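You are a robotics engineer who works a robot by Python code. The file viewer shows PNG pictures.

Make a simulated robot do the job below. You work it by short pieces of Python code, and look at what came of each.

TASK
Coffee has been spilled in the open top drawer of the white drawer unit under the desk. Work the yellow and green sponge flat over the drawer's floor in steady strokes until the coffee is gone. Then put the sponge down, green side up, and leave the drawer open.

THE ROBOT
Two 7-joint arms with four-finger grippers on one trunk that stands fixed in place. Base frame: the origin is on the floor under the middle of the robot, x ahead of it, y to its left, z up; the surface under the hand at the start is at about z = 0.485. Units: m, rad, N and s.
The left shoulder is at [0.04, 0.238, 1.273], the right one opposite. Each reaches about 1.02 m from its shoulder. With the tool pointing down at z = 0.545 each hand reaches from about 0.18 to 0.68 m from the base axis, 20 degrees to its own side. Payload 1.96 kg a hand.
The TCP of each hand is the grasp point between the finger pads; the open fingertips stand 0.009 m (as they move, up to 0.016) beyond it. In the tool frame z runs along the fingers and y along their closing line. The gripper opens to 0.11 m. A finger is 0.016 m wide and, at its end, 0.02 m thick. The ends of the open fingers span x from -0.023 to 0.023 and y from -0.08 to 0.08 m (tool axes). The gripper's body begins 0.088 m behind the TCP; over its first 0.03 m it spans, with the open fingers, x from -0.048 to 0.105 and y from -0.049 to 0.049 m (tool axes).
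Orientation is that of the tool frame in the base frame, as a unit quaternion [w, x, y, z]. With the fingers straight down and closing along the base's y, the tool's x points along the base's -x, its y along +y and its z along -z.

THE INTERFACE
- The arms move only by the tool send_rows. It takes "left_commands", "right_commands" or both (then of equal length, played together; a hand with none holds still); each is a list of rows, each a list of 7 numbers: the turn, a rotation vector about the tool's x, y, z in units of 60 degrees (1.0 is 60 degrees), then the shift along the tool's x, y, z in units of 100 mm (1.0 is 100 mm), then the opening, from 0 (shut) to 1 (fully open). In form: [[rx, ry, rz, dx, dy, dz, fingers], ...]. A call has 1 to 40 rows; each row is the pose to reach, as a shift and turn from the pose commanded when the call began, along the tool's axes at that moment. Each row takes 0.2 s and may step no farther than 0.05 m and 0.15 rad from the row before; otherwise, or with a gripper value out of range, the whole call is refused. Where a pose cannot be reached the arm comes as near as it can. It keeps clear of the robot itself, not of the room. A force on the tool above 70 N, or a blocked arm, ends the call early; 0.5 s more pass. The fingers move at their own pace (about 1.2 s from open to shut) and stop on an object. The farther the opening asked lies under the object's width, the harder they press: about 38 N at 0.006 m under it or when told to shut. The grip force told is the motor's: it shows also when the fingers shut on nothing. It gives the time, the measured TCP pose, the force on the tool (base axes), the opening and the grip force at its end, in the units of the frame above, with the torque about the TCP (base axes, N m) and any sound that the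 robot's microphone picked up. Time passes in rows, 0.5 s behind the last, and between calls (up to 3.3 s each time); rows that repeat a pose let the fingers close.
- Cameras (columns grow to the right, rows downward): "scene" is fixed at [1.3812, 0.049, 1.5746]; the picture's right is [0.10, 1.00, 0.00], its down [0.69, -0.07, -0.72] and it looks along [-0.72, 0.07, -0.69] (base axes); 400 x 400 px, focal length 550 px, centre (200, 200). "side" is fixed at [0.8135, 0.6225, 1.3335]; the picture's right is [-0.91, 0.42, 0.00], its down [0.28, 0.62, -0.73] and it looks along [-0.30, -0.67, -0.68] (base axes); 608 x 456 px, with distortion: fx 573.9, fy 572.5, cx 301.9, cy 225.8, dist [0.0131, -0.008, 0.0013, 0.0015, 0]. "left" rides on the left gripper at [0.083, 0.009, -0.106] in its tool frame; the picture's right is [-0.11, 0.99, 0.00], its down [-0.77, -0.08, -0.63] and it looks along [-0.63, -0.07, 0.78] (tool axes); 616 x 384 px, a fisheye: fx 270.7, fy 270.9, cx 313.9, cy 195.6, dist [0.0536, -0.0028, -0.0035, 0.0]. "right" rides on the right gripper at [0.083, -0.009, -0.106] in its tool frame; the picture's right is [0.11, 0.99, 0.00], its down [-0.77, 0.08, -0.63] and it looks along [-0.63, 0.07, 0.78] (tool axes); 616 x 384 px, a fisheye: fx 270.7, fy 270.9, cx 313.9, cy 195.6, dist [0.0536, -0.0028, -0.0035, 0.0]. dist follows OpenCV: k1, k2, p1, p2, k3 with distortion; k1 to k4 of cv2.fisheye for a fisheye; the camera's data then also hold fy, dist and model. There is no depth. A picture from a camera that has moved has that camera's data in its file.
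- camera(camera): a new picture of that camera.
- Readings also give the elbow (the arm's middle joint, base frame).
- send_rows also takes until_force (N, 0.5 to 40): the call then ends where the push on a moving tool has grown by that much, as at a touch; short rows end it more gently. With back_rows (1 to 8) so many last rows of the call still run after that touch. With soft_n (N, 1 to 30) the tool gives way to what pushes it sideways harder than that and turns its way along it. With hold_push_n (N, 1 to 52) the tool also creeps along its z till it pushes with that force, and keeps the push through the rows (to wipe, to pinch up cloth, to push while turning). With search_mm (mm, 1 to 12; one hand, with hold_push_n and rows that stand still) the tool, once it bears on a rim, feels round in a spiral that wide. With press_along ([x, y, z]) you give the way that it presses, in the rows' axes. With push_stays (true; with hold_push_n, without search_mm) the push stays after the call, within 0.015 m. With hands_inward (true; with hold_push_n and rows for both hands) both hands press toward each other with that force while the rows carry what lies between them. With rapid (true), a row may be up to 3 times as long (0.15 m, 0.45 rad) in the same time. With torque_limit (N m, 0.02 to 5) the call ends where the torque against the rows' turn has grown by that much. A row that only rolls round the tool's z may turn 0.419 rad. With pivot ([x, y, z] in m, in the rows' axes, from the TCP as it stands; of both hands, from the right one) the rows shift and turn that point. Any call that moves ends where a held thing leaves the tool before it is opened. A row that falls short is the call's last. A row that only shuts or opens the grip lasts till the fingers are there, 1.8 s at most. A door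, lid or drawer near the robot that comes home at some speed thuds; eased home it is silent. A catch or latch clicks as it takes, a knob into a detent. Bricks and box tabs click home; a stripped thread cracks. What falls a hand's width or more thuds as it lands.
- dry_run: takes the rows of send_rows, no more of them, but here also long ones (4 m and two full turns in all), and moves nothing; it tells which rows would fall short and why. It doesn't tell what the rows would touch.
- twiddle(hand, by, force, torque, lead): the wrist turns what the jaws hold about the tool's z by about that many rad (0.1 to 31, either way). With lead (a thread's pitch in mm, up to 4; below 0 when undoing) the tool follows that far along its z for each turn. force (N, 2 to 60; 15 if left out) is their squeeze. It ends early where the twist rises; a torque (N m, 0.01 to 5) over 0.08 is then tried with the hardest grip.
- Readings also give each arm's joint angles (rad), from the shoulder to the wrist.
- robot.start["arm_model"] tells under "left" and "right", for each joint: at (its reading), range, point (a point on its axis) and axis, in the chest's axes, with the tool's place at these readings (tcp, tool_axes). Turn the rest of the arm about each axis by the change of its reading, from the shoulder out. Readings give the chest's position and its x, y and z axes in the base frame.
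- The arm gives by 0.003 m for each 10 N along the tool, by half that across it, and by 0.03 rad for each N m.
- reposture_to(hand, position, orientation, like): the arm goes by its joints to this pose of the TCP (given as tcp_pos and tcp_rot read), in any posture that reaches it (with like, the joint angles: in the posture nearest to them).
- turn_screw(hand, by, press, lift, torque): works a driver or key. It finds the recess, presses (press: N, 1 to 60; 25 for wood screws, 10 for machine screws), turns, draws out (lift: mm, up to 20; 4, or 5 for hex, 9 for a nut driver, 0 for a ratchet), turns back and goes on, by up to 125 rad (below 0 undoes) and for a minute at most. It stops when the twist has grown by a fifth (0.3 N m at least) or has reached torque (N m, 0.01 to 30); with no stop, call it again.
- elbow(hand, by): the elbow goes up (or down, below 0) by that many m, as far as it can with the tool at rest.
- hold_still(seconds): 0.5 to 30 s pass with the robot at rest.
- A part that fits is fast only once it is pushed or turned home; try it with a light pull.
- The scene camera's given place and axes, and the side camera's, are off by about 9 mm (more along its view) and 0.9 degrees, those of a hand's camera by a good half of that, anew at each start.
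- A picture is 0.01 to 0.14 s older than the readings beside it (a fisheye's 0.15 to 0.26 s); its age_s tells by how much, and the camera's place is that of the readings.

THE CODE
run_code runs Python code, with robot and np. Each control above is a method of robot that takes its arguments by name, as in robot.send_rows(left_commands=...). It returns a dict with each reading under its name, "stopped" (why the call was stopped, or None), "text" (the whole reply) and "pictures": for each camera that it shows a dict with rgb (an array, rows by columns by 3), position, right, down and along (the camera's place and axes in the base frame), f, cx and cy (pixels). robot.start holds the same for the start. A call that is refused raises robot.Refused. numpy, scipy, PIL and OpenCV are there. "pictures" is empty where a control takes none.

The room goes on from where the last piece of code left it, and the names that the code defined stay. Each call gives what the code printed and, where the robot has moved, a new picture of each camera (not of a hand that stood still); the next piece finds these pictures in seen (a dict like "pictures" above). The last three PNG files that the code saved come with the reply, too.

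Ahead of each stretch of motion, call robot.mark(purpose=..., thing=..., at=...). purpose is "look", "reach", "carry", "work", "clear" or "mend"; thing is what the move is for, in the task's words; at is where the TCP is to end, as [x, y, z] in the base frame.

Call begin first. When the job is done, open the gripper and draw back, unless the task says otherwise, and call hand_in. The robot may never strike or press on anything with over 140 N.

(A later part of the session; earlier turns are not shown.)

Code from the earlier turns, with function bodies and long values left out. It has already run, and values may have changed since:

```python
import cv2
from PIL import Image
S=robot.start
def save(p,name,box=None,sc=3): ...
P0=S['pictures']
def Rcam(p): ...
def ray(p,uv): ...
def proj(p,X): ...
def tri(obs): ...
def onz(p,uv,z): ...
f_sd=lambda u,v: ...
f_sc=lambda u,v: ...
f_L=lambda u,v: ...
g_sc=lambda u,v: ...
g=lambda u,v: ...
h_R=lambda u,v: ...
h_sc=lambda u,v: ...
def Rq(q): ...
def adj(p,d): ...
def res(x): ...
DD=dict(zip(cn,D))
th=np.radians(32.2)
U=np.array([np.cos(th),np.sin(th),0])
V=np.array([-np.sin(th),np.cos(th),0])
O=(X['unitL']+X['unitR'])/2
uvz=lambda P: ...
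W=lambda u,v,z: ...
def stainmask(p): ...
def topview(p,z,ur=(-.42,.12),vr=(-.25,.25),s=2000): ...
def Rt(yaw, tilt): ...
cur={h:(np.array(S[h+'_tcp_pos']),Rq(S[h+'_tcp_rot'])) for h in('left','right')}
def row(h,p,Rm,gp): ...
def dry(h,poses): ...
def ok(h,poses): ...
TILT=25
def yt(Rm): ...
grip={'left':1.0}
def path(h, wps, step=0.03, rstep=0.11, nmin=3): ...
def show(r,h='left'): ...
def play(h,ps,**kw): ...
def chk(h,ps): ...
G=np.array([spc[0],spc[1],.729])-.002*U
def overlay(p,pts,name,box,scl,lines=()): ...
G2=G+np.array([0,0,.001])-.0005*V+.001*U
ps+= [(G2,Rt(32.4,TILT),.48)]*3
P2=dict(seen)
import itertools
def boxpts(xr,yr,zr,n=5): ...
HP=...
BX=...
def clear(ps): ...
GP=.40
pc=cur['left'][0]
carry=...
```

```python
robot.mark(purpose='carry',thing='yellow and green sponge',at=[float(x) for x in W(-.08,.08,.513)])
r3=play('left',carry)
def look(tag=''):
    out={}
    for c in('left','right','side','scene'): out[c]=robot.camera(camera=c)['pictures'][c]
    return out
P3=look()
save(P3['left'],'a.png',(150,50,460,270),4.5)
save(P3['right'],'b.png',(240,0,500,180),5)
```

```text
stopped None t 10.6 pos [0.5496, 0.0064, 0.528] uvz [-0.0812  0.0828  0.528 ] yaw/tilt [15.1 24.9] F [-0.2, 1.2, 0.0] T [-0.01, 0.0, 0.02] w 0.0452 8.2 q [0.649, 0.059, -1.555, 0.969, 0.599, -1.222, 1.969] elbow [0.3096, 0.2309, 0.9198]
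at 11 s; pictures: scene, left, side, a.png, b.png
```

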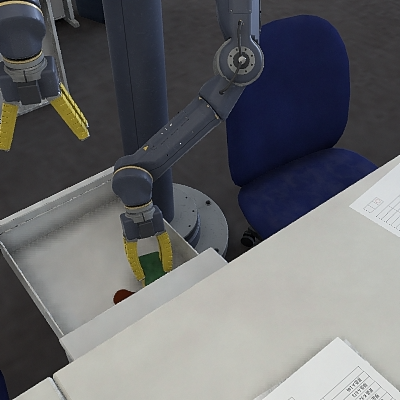

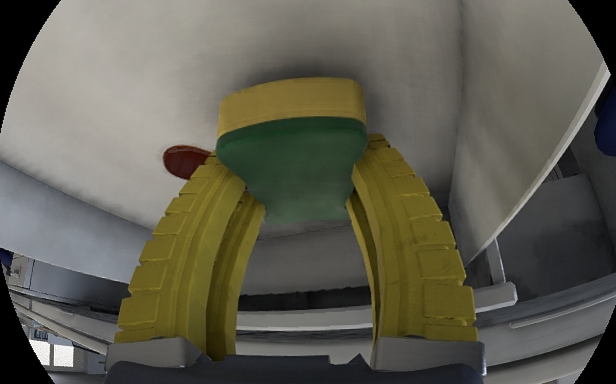

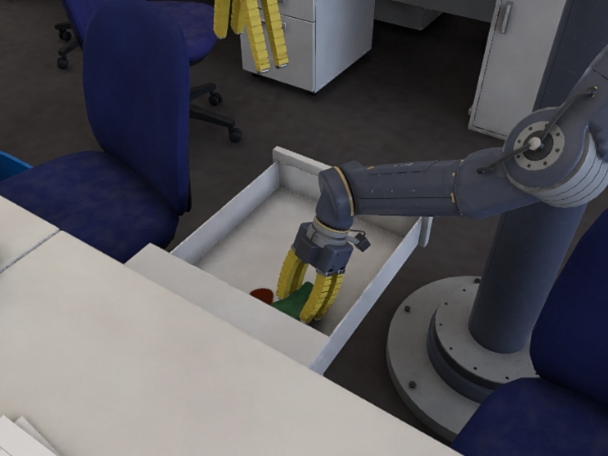

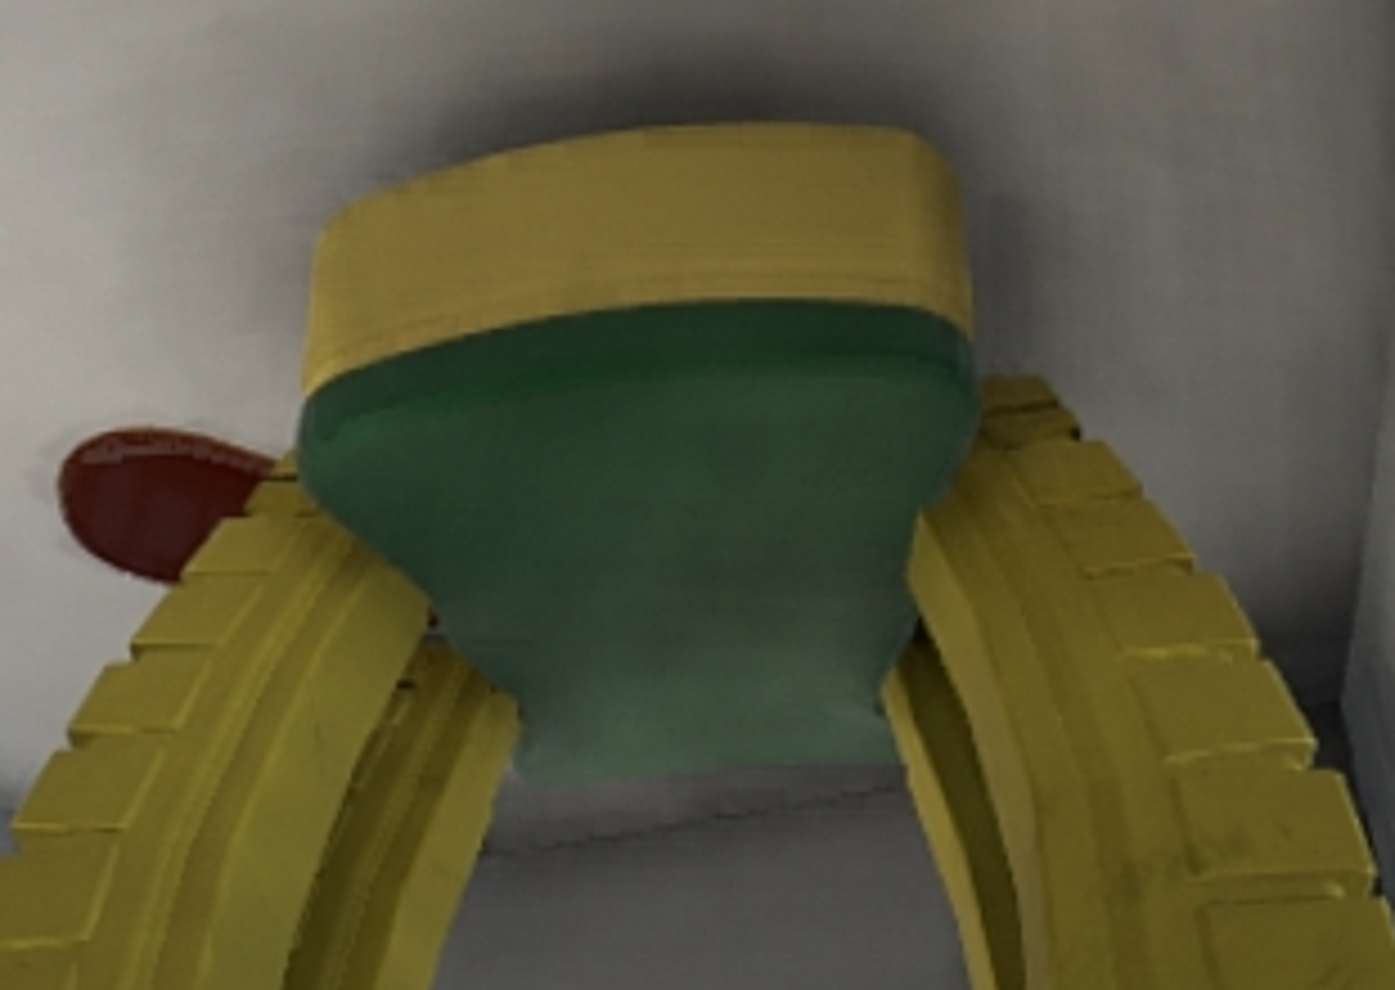

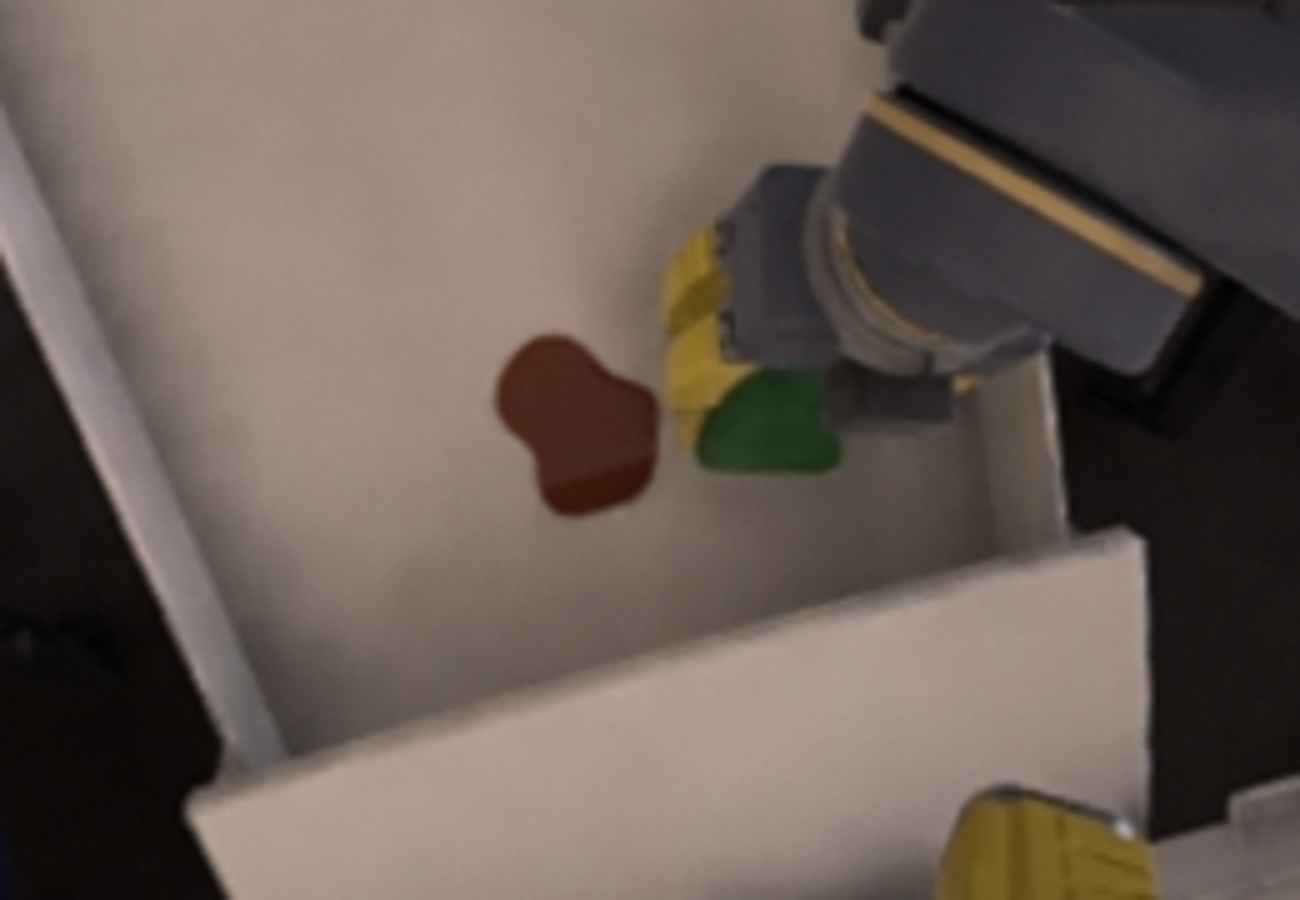

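```python
a=cur['left'][0];b=W(-.066,.08,.508)
ps=[(a+(b-a)*s,Rt(15,TILT),GP) for s in(.2,.4,.55,.65,.74,.83,.92,1)]
r4=play('left',ps,until_force=3)
print(r4['text'])
```

```text
stopped stopped in row 7 (left hand): the force on the tool changed by as much as was asked; the commanded pose now lies on the row's line, as far along as the tool got t 12.5 pos [0.5591, 0.0118, 0.5146] uvz [-0.0703  0.0823  0.5146] yaw/tilt [15.1 24.9] F [-0.3, -0.5, 1.9] T [0.02, -0.03, 0.0] w 0.0452 9.0 q [0.651, 0.033, -1.557, 0.871, 0.583, -1.14, 1.923] elbow [0.3094, 0.2205, 0.9225]
t: 12.5
left_tcp_pos: [0.5591, 0.0118, 0.5146]
left_tcp_rot: [0.214, -0.128, 0.968, 0.028]
left_ft_force: [-0.3, -0.5, 1.9]
left_ft_torque: [0.02, -0.03, 0.0]
left_grip_width: 0.0452
left_finger_force: 9.0
left_joint angles: [0.651, 0.033, -1.557, 0.871, 0.583, -1.14, 1.923]
left_elbow: [0.3094, 0.2205, 0.9225]
right_tcp_pos: [0.5563, -0.1616, 0.9453]
right_tcp_rot: [0.0, -0.061, 0.998, 0.0]
right_ft_force: [0.5, -0.1, -0.1]
right_ft_torque: [-0.01, -0.01, -0.04]
right_grip_width: 0.1103
right_finger_force: 0.0
right_joint angles: [1.36, 0.628, -1.543, 1.852, 1.965, -1.848, 1.689]
right_elbow: [0.4071, -0.4724, 1.198]
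left joints allow a turn about the tool's z of: [5.236, -1.571]
chest position: [-0.0012, 0.0002, 1.2747]
chest axes: [[1.0, 0.0, 0.0001], [0.0, 1.0, -0.0001], [-0.0001, 0.0001, 1.0]]
stopped in row 7 (left hand): the force on the tool changed by as much as was asked; the commanded pose now lies on the row's line, as far along as the tool got
at 13 s; pictures: scene, left, side
```

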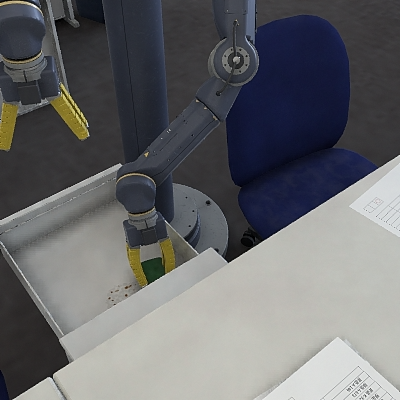

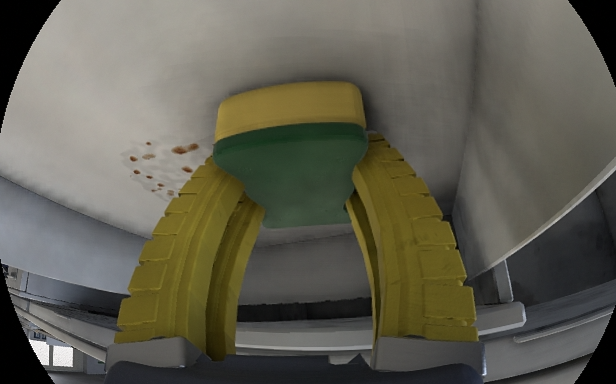

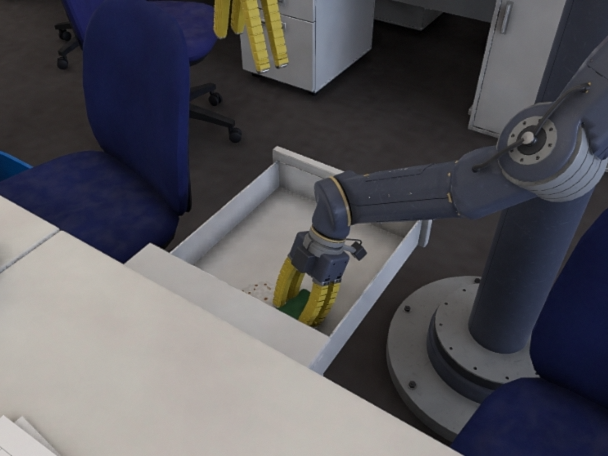

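```python
P4=look()
save(P4['left'],'a.png',(60,80,300,260),5.5)
save(P4['right'],'b.png',(280,20,460,160),7)
def grid(im,ur,vr,s):
    im=im.copy()
    for u in np.arange(-.4,.2,.05):
        y=int((ur[1]-u)*s);cv2.line(im,(0,y),(12,y),(0,0,255),1);cv2.putText(im,'%.2f'%u,(14,y+4),0,.45,(0,0,255))
    for v in np.arange(-.2,.21,.05):
        x=int((vr[1]-v)*s);cv2.line(im,(x,0),(x,12),(0,0,255),1);cv2.putText(im,'%.2f'%v,(x-18,26),0,.45,(0,0,255))
    return im
def tops(P,name,ur=(-.18,.04),vr=(-.11,.11),s=3000):
    T=[grid(topview(adj(P[c],DD[c]),.485,ur,vr,s),ur,vr,s) for c in('right','left','side','scene')]
    Image.fromarray(np.vstack([np.hstack(T[:2]),np.hstack(T[2:])])).save(name)
tops(P4,'c.png')
```

```text
at 14 s; pictures: a.png, b.png, c.png
```

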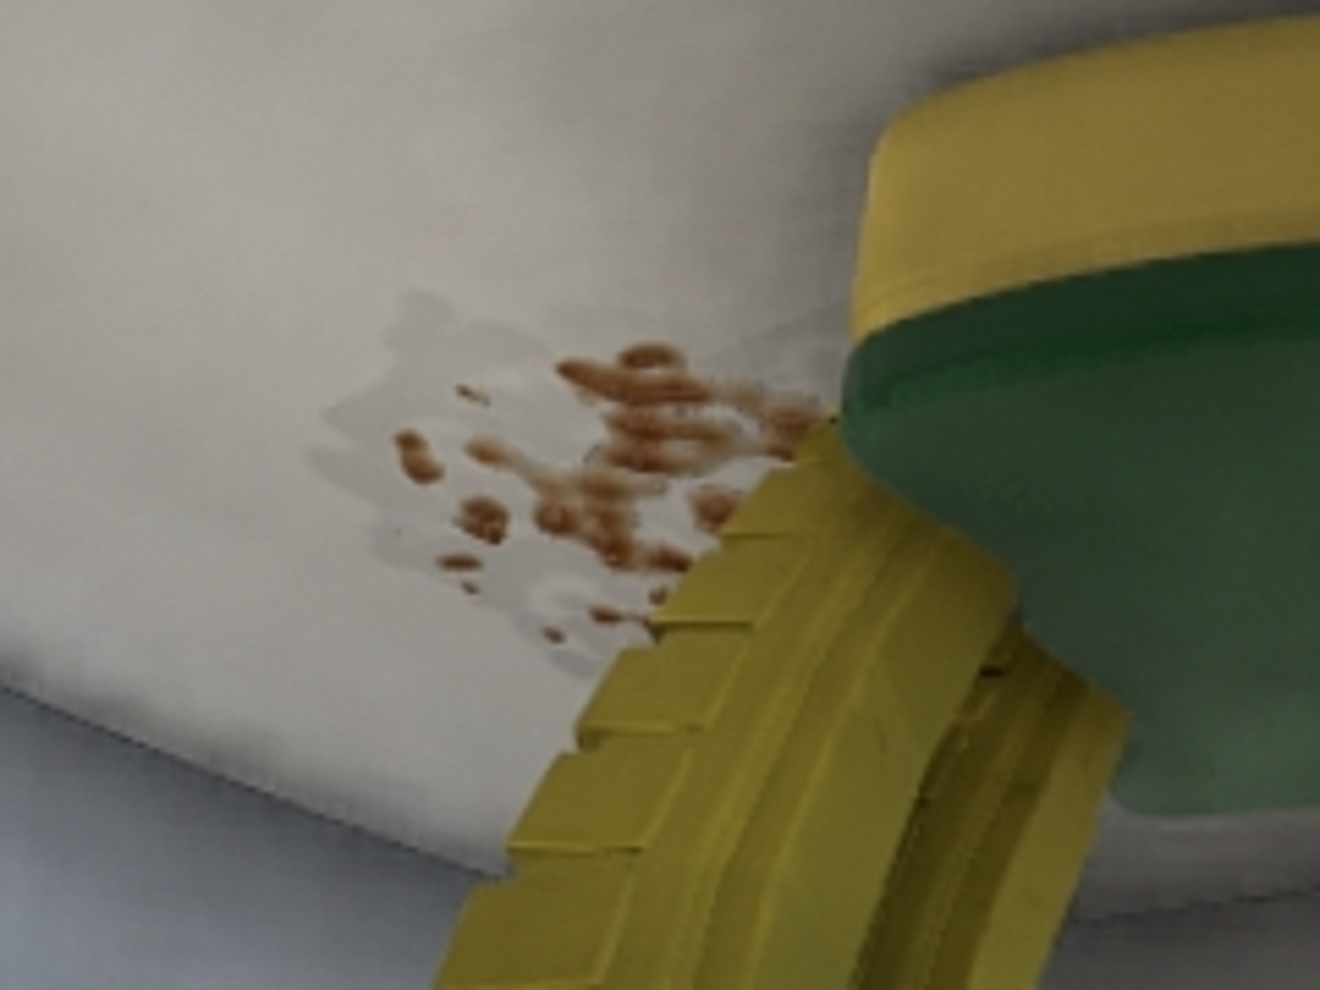

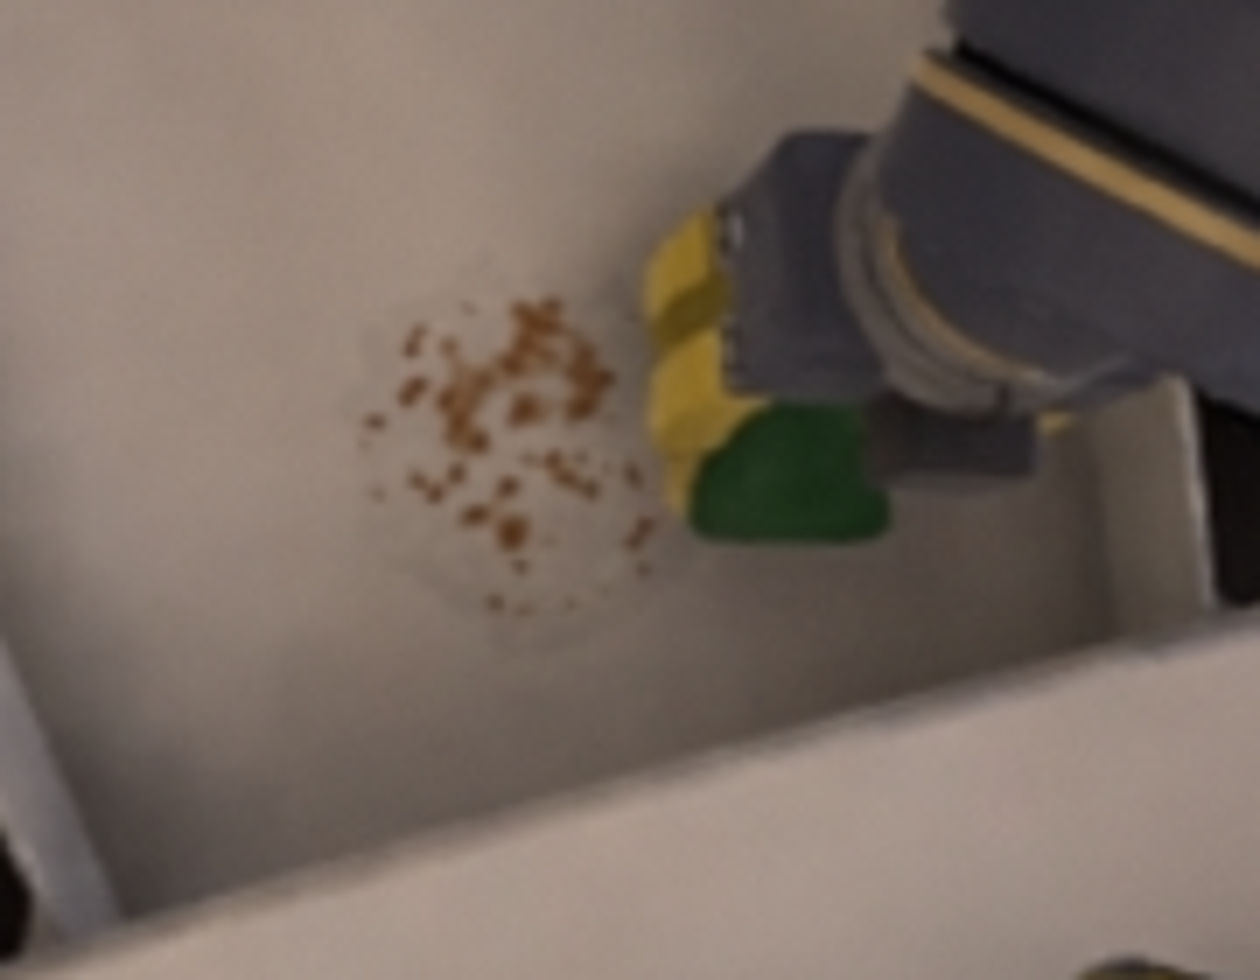

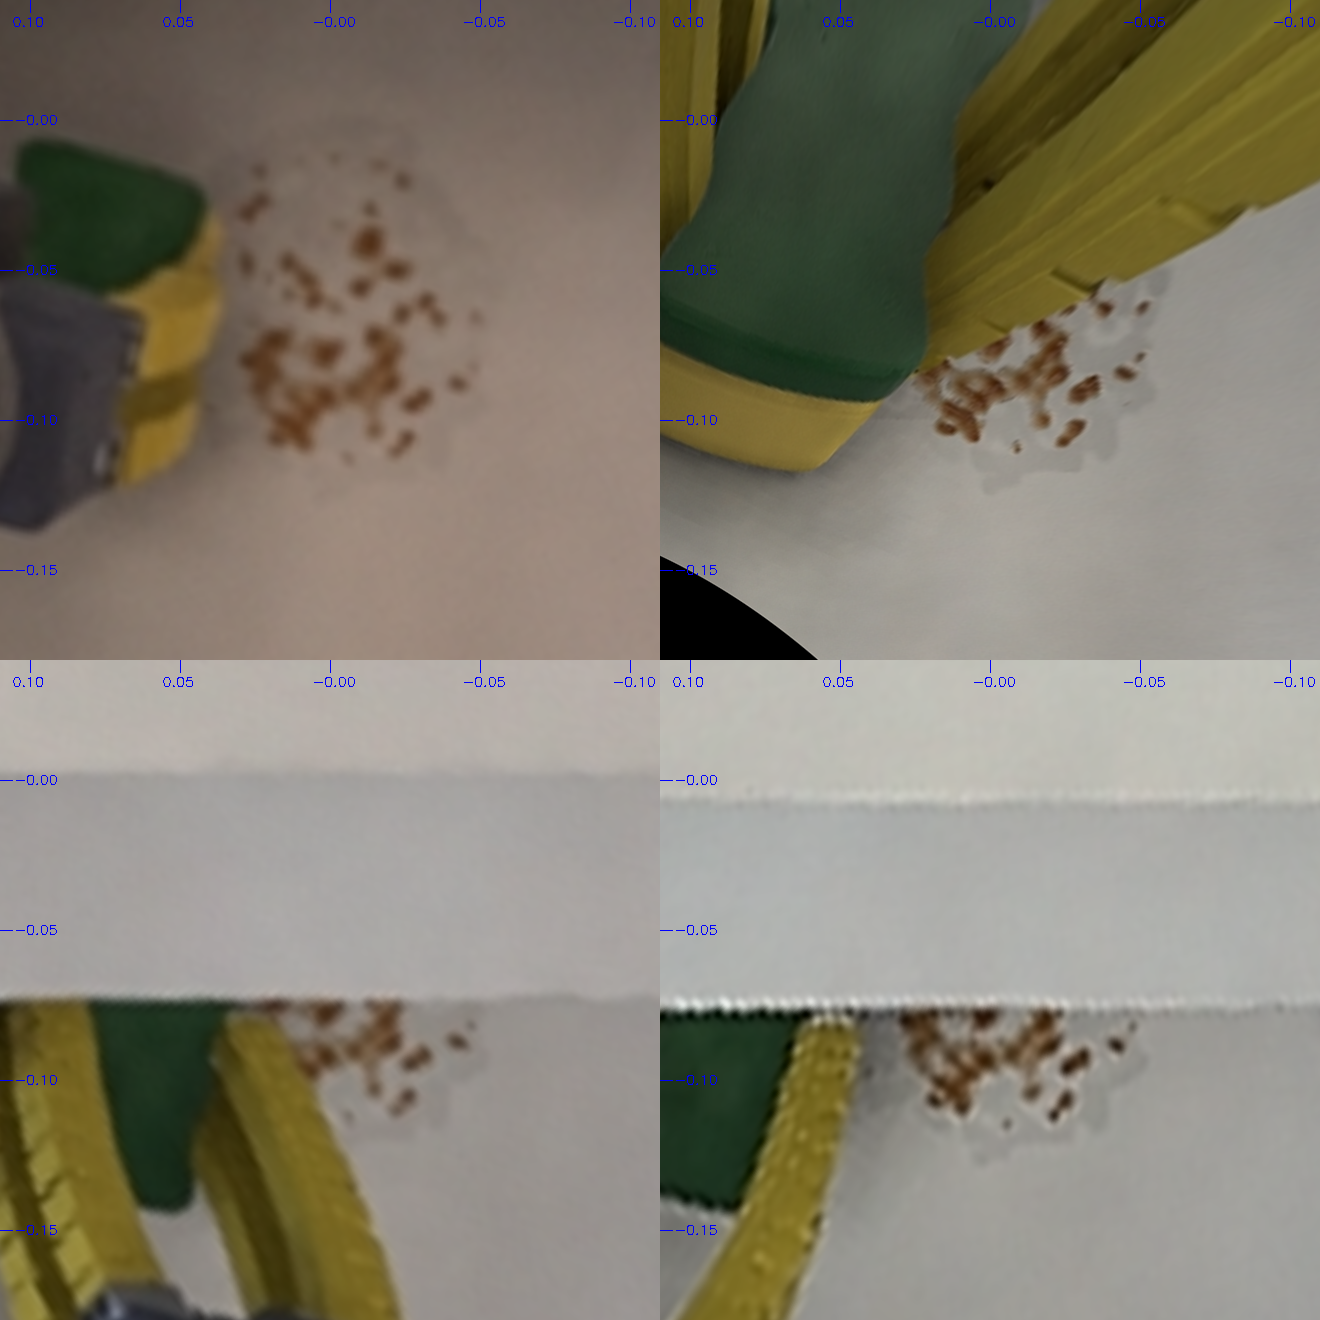

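```python
P5=look();tops(P5,'c.png')
def stroke(wps,z,step=.012):
    # wps (u,v,yaw) in the unit's frame; constant speed polyline
    p0,R0=cur['left'];A=np.array([np.r_[uvz(p0)[:2],yt(R0)[0]]]+[list(w) for w in wps],float);out=[]
    for a,b in zip(A[:-1],A[1:]):
        n=max(1,int(round(np.linalg.norm((b-a)[:2])/step)),int(np.ceil(abs(b[2]-a[2])/7)))
        for s in np.arange(1,n+1)/n:
            q=a+(b-a)*s;out.append((W(q[0],q[1],z),Rt(q[2],TILT),GP))
    return out
def wd(ps): return max(np.linalg.norm(p-.2278*Rm[:,2]-[.0389,.2384,1.2747]) for p,Rm,_ in ps)
for u,v,y in[(-.04,.06,15),(-.04,.03,5),(-.045,.015,-3),(-.05,.002,-12),(-.06,-.005,-18),(-.075,-.012,-18),(-.09,-.018,-18),(-.09,-.01,-8)]:
    q=[(W(u,v,.513),Rt(y,TILT),GP)];print(u,v,y,clear(q),round(wd(q),4))
```

```text
-0.04 0.06 15 {('fing', 'unit'): 0.024, ('body', 'unit'): 0.03} 0.7674
-0.04 0.03 5 {('fing', 'unit'): 0.015, ('body', 'unit'): 0.027} 0.7784
-0.045 0.015 -3 {('fing', 'unit'): 0.013, ('body', 'unit'): 0.025} 0.7812
-0.05 0.002 -12 {('fing', 'unit'): 0.01, ('body', 'unit'): 0.023} 0.7836
-0.06 -0.005 -18 {('fing', 'unit'): 0.016, ('body', 'unit'): 0.029} 0.7828
-0.075 -0.012 -18 {('fing', 'unit'): 0.03} 0.7822
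-0.09 -0.018 -18 {} 0.7812
-0.09 -0.01 -8 {} 0.7801
at 14 s; pictures: c.png
```

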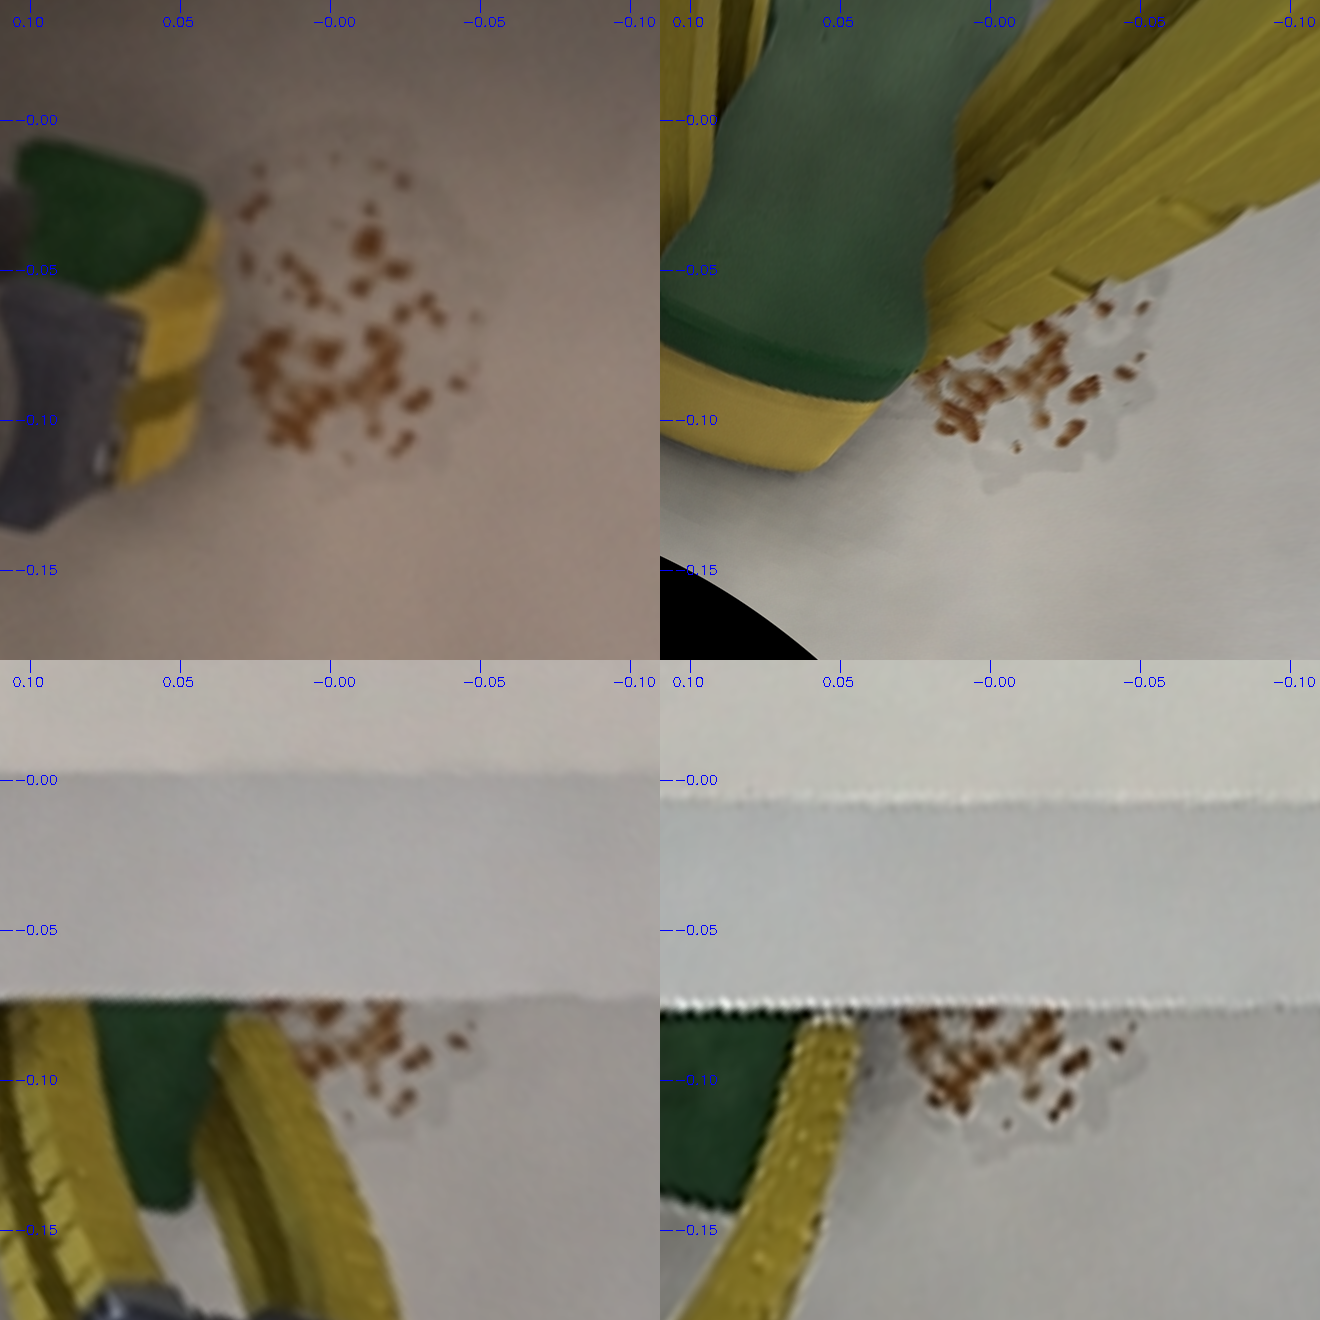

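```python
def wipe(wps,F=4,step=.012):
    ps=stroke(wps,cur['left'][0][2],step);t=chk('left',ps);print(len(ps),t,clear(ps),round(wd(ps),4))
    assert 'every row' in t
    robot.mark(purpose='work',thing='coffee on the drawer floor',at=[float(x) for x in ps[-1][0]])
    r=play('left',ps,hold_push_n=F,press_along=[float(x) for x in cur['left'][1].T@[0,0,-1]])
    print(r['text'].split('chest axes')[1]);return r
r5=wipe([(-.088,-.016,-16),(-.07,.078,15)])
P6=look();tops(P6,'c.png');save(P6['left'],'a.png',(80,40,460,270),3.7)
```

```text
16 every row is in reach {('fing', 'wL'): 0.025, ('body', 'wL'): 0.036, ('cam', 'wL'): 0.028} 0.7801
stopped None t 17.3 pos [0.5605, 0.0049, 0.512] uvz [-0.0728  0.0757  0.512 ] yaw/tilt [14.6 25.2] F [0.0, -1.8, 2.6] T [-0.03, -0.02, 0.0] w 0.0452 9.4 q [0.625, 0.009, -1.491, 0.833, 0.536, -1.127, 1.871] elbow [0.3014, 0.2091, 0.9157]
: [[1.0, 0.0, 0.0], [0.0, 1.0, 0.0001], [0.0, -0.0001, 1.0]]
at 17 s; pictures: scene, left, side, c.png, a.png
```

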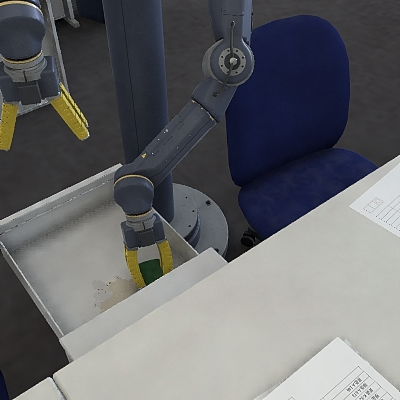

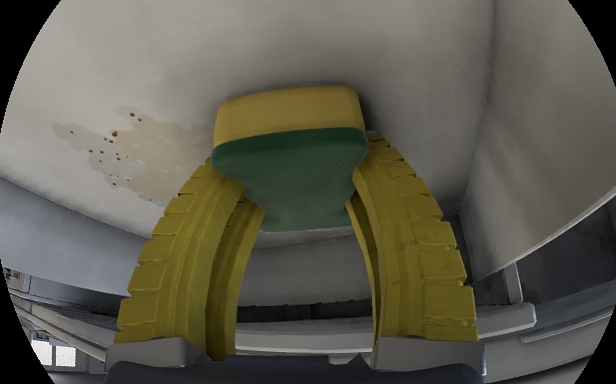

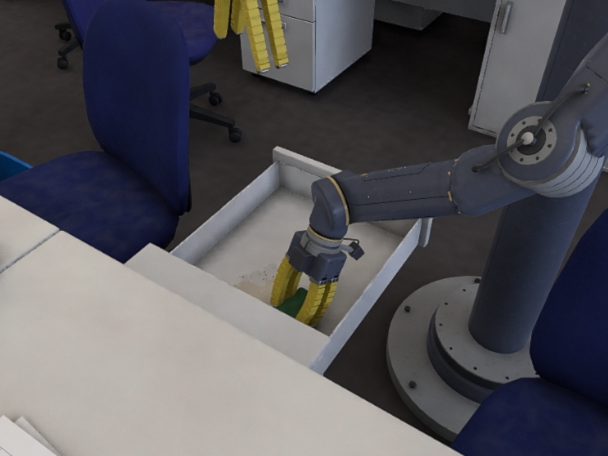

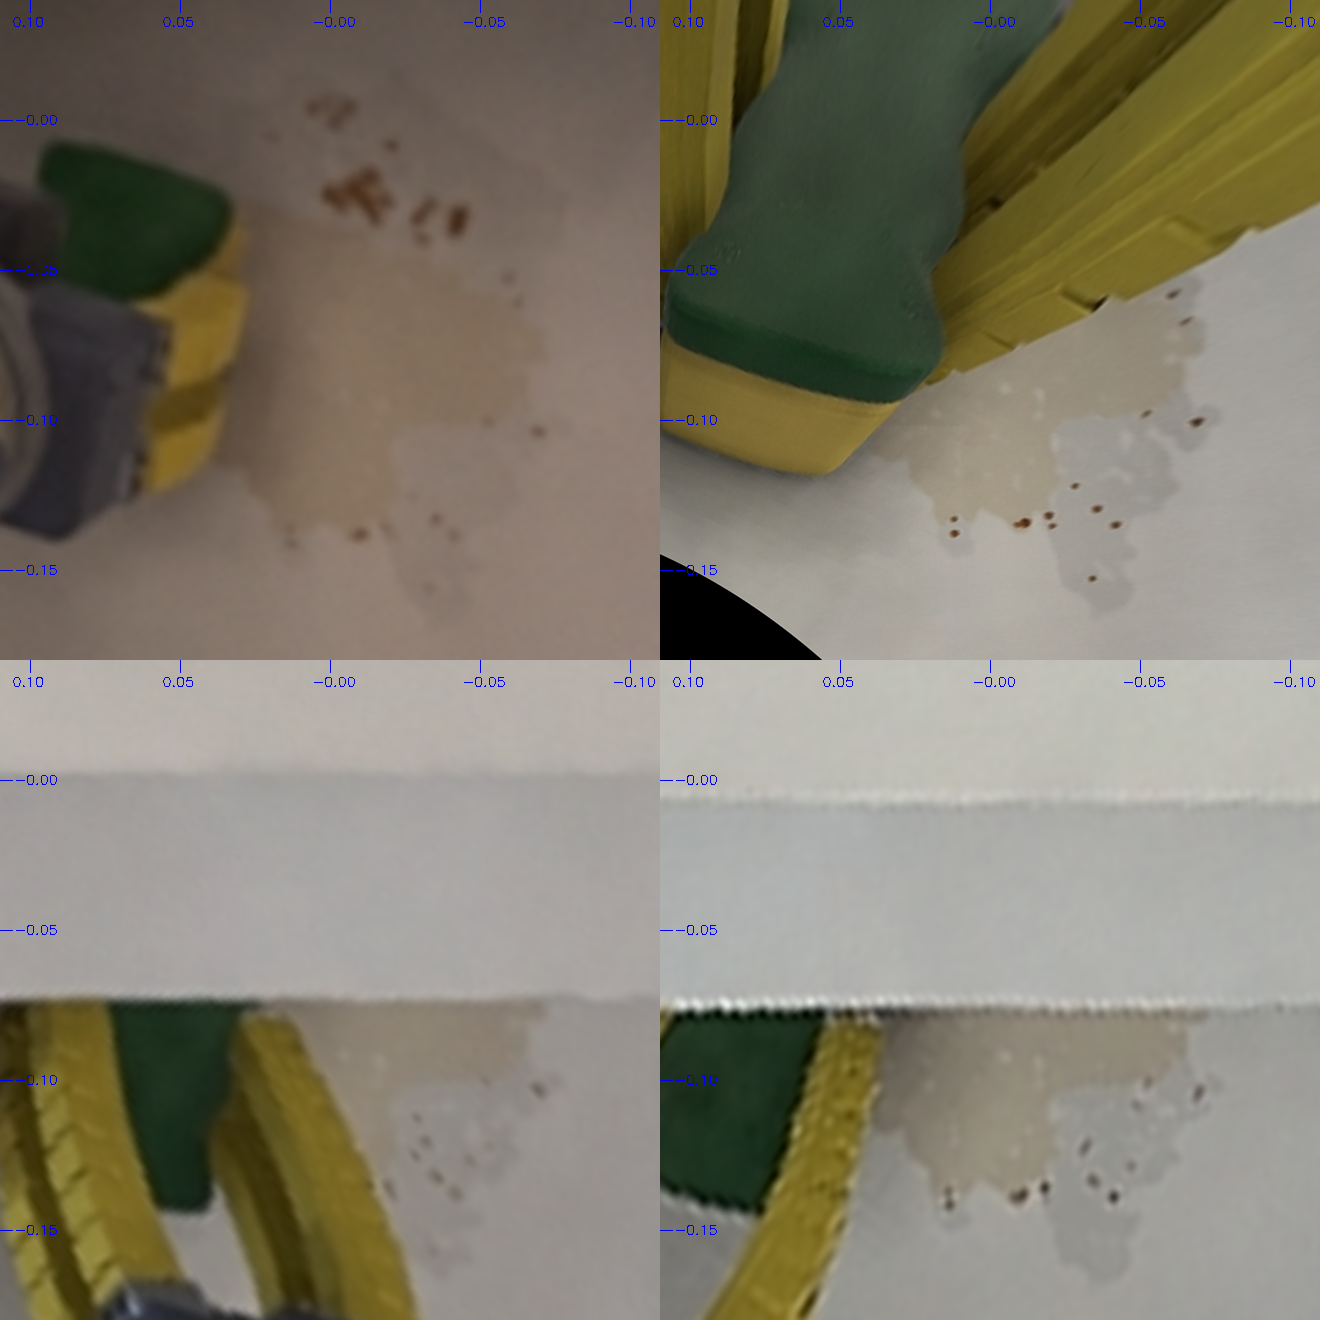

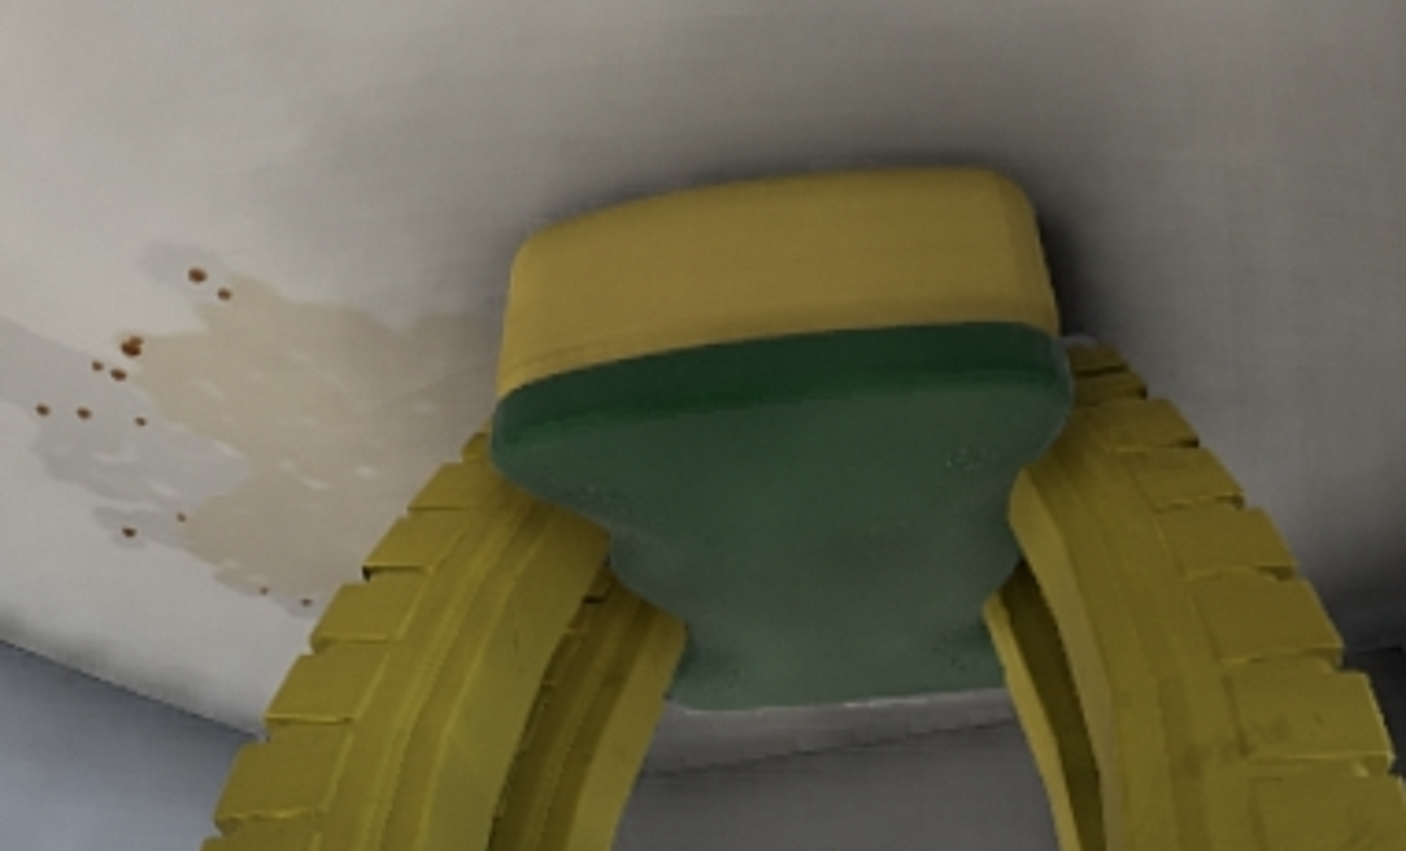

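```python
print(r4['pictures'].keys(),r5['pictures'].keys())
ur=(-.2,.06);vr=(-.13,.13);s=2500
def avg(c,n=6):
    ps=[robot.camera(camera=c)['pictures'][c] for i in range(n)];p=dict(ps[-1]);p['rgb']=np.mean([q['rgb'] for q in ps],0).round().astype(np.uint8);return p
def tv(p,c): return topview(adj(p,DD[c]),.485,ur,vr,s)
def enh(im,k=3):
    f=im.astype(np.float32);b=cv2.GaussianBlur(f,(0,0),70);return np.clip(150+(f/b-1)*150*k,0,255).astype(np.uint8)
A6=avg('right')
T=[tv(r4['pictures']['left'],'left'),tv(P4['left'],'left'),enh(tv(P5['right'],'right')),enh(tv(A6,'right'))]
T=[grid(t,ur,vr,s) for t in T]
Image.fromarray(np.vstack([np.hstack(T[:2]),np.hstack(T[2:])])).save('c.png')
print(robot.camera(camera='left')['text'][:300])
```

```text
dict_keys([]) dict_keys([])
Traceback (most recent call last):
  File "code19", line 10, in <module>
    T=[tv(r4['pictures']['left'],'left'),tv(P4['left'],'left'),enh(tv(P5['right'],'right')),enh(tv(A6,'right'))]
          ~~~~~~~~~~~~~~^^^^^^^^
KeyError: 'left'
at 18 s; pictures: none, as the robot has not moved
```

```python
T=[enh(tv(P3['right'],'right')),enh(tv(P5['right'],'right')),enh(tv(P6['right'],'right')),enh(tv(A6,'right'))]
T=[grid(t,ur,vr,s) for t in T]
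Image.fromarray(np.vstack([np.hstack(T[:2]),np.hstack(T[2:])])).save('c.png')
```

```text
at 18 s; pictures: c.png
```

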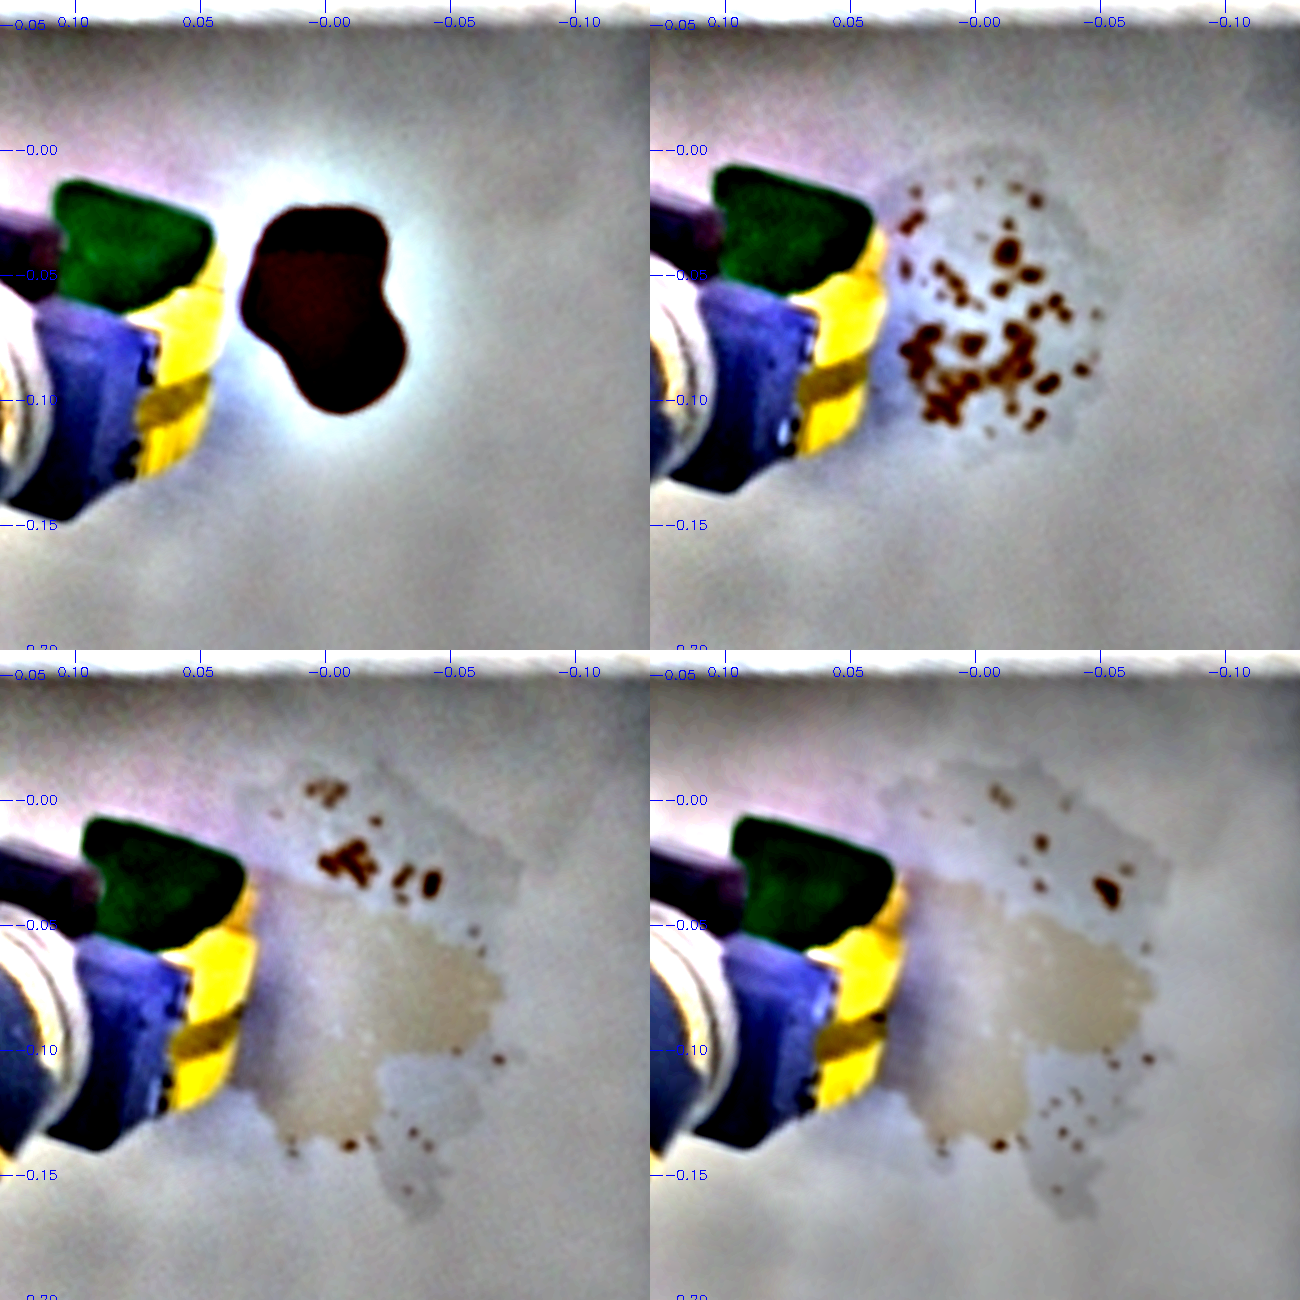

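```python
SH={'left':np.array([.0389,.2384,1.2747]),'right':np.array([.0389,-.2382,1.2747])}
# finer finger model: curved, narrower at the root
fp=[]
for z,y in[(-.088,.05),(-.075,.052),(-.06,.054),(-.04,.055),(-.02,.053),(0,.048),(.012,.042)]:
    for x in np.linspace(-.023,.023,3):
        for sy in(-1,1): fp.append((x,sy*y,z))
HP['fing']=np.array(fp)
HP['cam']=boxpts((.07,.105),(-.028,.028),(-.135,-.092))
def umax(h,v,yaw,tilt,z=.514):
    Rm=Rt(yaw,tilt)
    for u in np.arange(.02,-.25,-.002):
        p=W(u,v,z)
        if np.linalg.norm(p-.2278*Rm[:,2]-SH[h])>.784: continue
        if min(list(clear([(p,Rm,0)]).values())+[1])<.008: continue
        return u
def rect(u,v,yaw,off):
    a=np.radians(yaw)-th;F=np.array([np.cos(a),np.sin(a)]);Sd=np.array([-F[1],F[0]]);c=np.array([u,v])+off*F
    return np.array([c+i*.046*F+j*.031*Sd for i,j in[(1,1),(1,-1),(-1,-1),(-1,1)]])
px=lambda Q:np.c_[(vr[1]-Q[:,1])*s,(ur[1]-Q[:,0])*s].round().astype(np.int32)
ims=[]
for h,off,cands in[('left',0,[(.04,10),(.02,0),(0,-12),(-.015,-22)]),('right',.013,[(.02,28),(-.01,24),(-.04,16),(-.07,10)])]:
    im=grid(enh(tv(A6,'right')),ur,vr,s)
    for v,yaw in cands:
        u=umax(h,v,yaw,25);print(h,v,yaw,round(u,3));cv2.polylines(im,[px(rect(u,v,yaw,off))],True,(255,0,0),1)
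    ims.append(im)
Image.fromarray(np.hstack(ims)).save('c.png')
# parking places for the left hand: where would the patch show?
def campose(h,p,Rm):
    q=dict(P0[h]);R0=Rq(S[h+'_tcp_rot']);M=Rm@R0.T;q['position']=p+M@(P0[h]['position']-S[h+'_tcp_pos'])
    for k in('right','down','along'): q[k]=M@P0[h][k]
    return q
for u,v,z,yaw,tl in[(-.12,.28,.76,15,25),(-.12,.28,.76,0,20),(-.12,.28,.76,-15,25),(-.12,.28,.76,-35,10),(-.1,.27,.82,0,25)]:
    q=campose('left',W(u,v,z),Rt(yaw,tl));print(u,v,z,yaw,tl,[proj(q,W(a,b,.485)).round() for a,b in[(.03,.04),(.03,-.04),(-.03,-.09),(-.17,-.05),(-.13,.05)]],uvz(q['position']))
```

```text
left 0.04 10 -0.024
left 0.02 0 -0.034
left 0 -12 -0.052
left -0.015 -22 -0.072
right 0.02 28 -0.008
right -0.01 24 -0.014
right -0.04 16 -0.022
right -0.07 10 -0.032
-0.12 0.28 0.76 15 25 [array([216., 119.]), array([186., 133.]), array([147., 125.]), array([101.,  70.]), array([156.,  55.])] [-0.2325  0.3243  0.8213]
-0.12 0.28 0.76 0 20 [array([257., 145.]), array([231., 163.]), array([195., 160.]), array([143., 115.]), array([189.,  94.])] [-0.2123  0.3488  0.8315]
-0.12 0.28 0.76 -15 25 [array([293., 132.]), array([272., 152.]), array([237., 155.]), array([179., 123.]), array([216.,  96.])] [-0.1953  0.3746  0.8213]
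-0.12 0.28 0.76 -35 10 [array([349., 180.]), array([335., 205.]), array([302., 214.]), array([241., 192.]), array([268., 160.])] [-0.1506  0.3763  0.8504]
-0.1 0.27 0.82 0 25 [array([253.,  98.]), array([228., 117.]), array([192., 115.]), array([142.,  70.]), array([187.,  47.])] [-0.1972  0.3419  0.8813]
at 18 s; pictures: c.png
```

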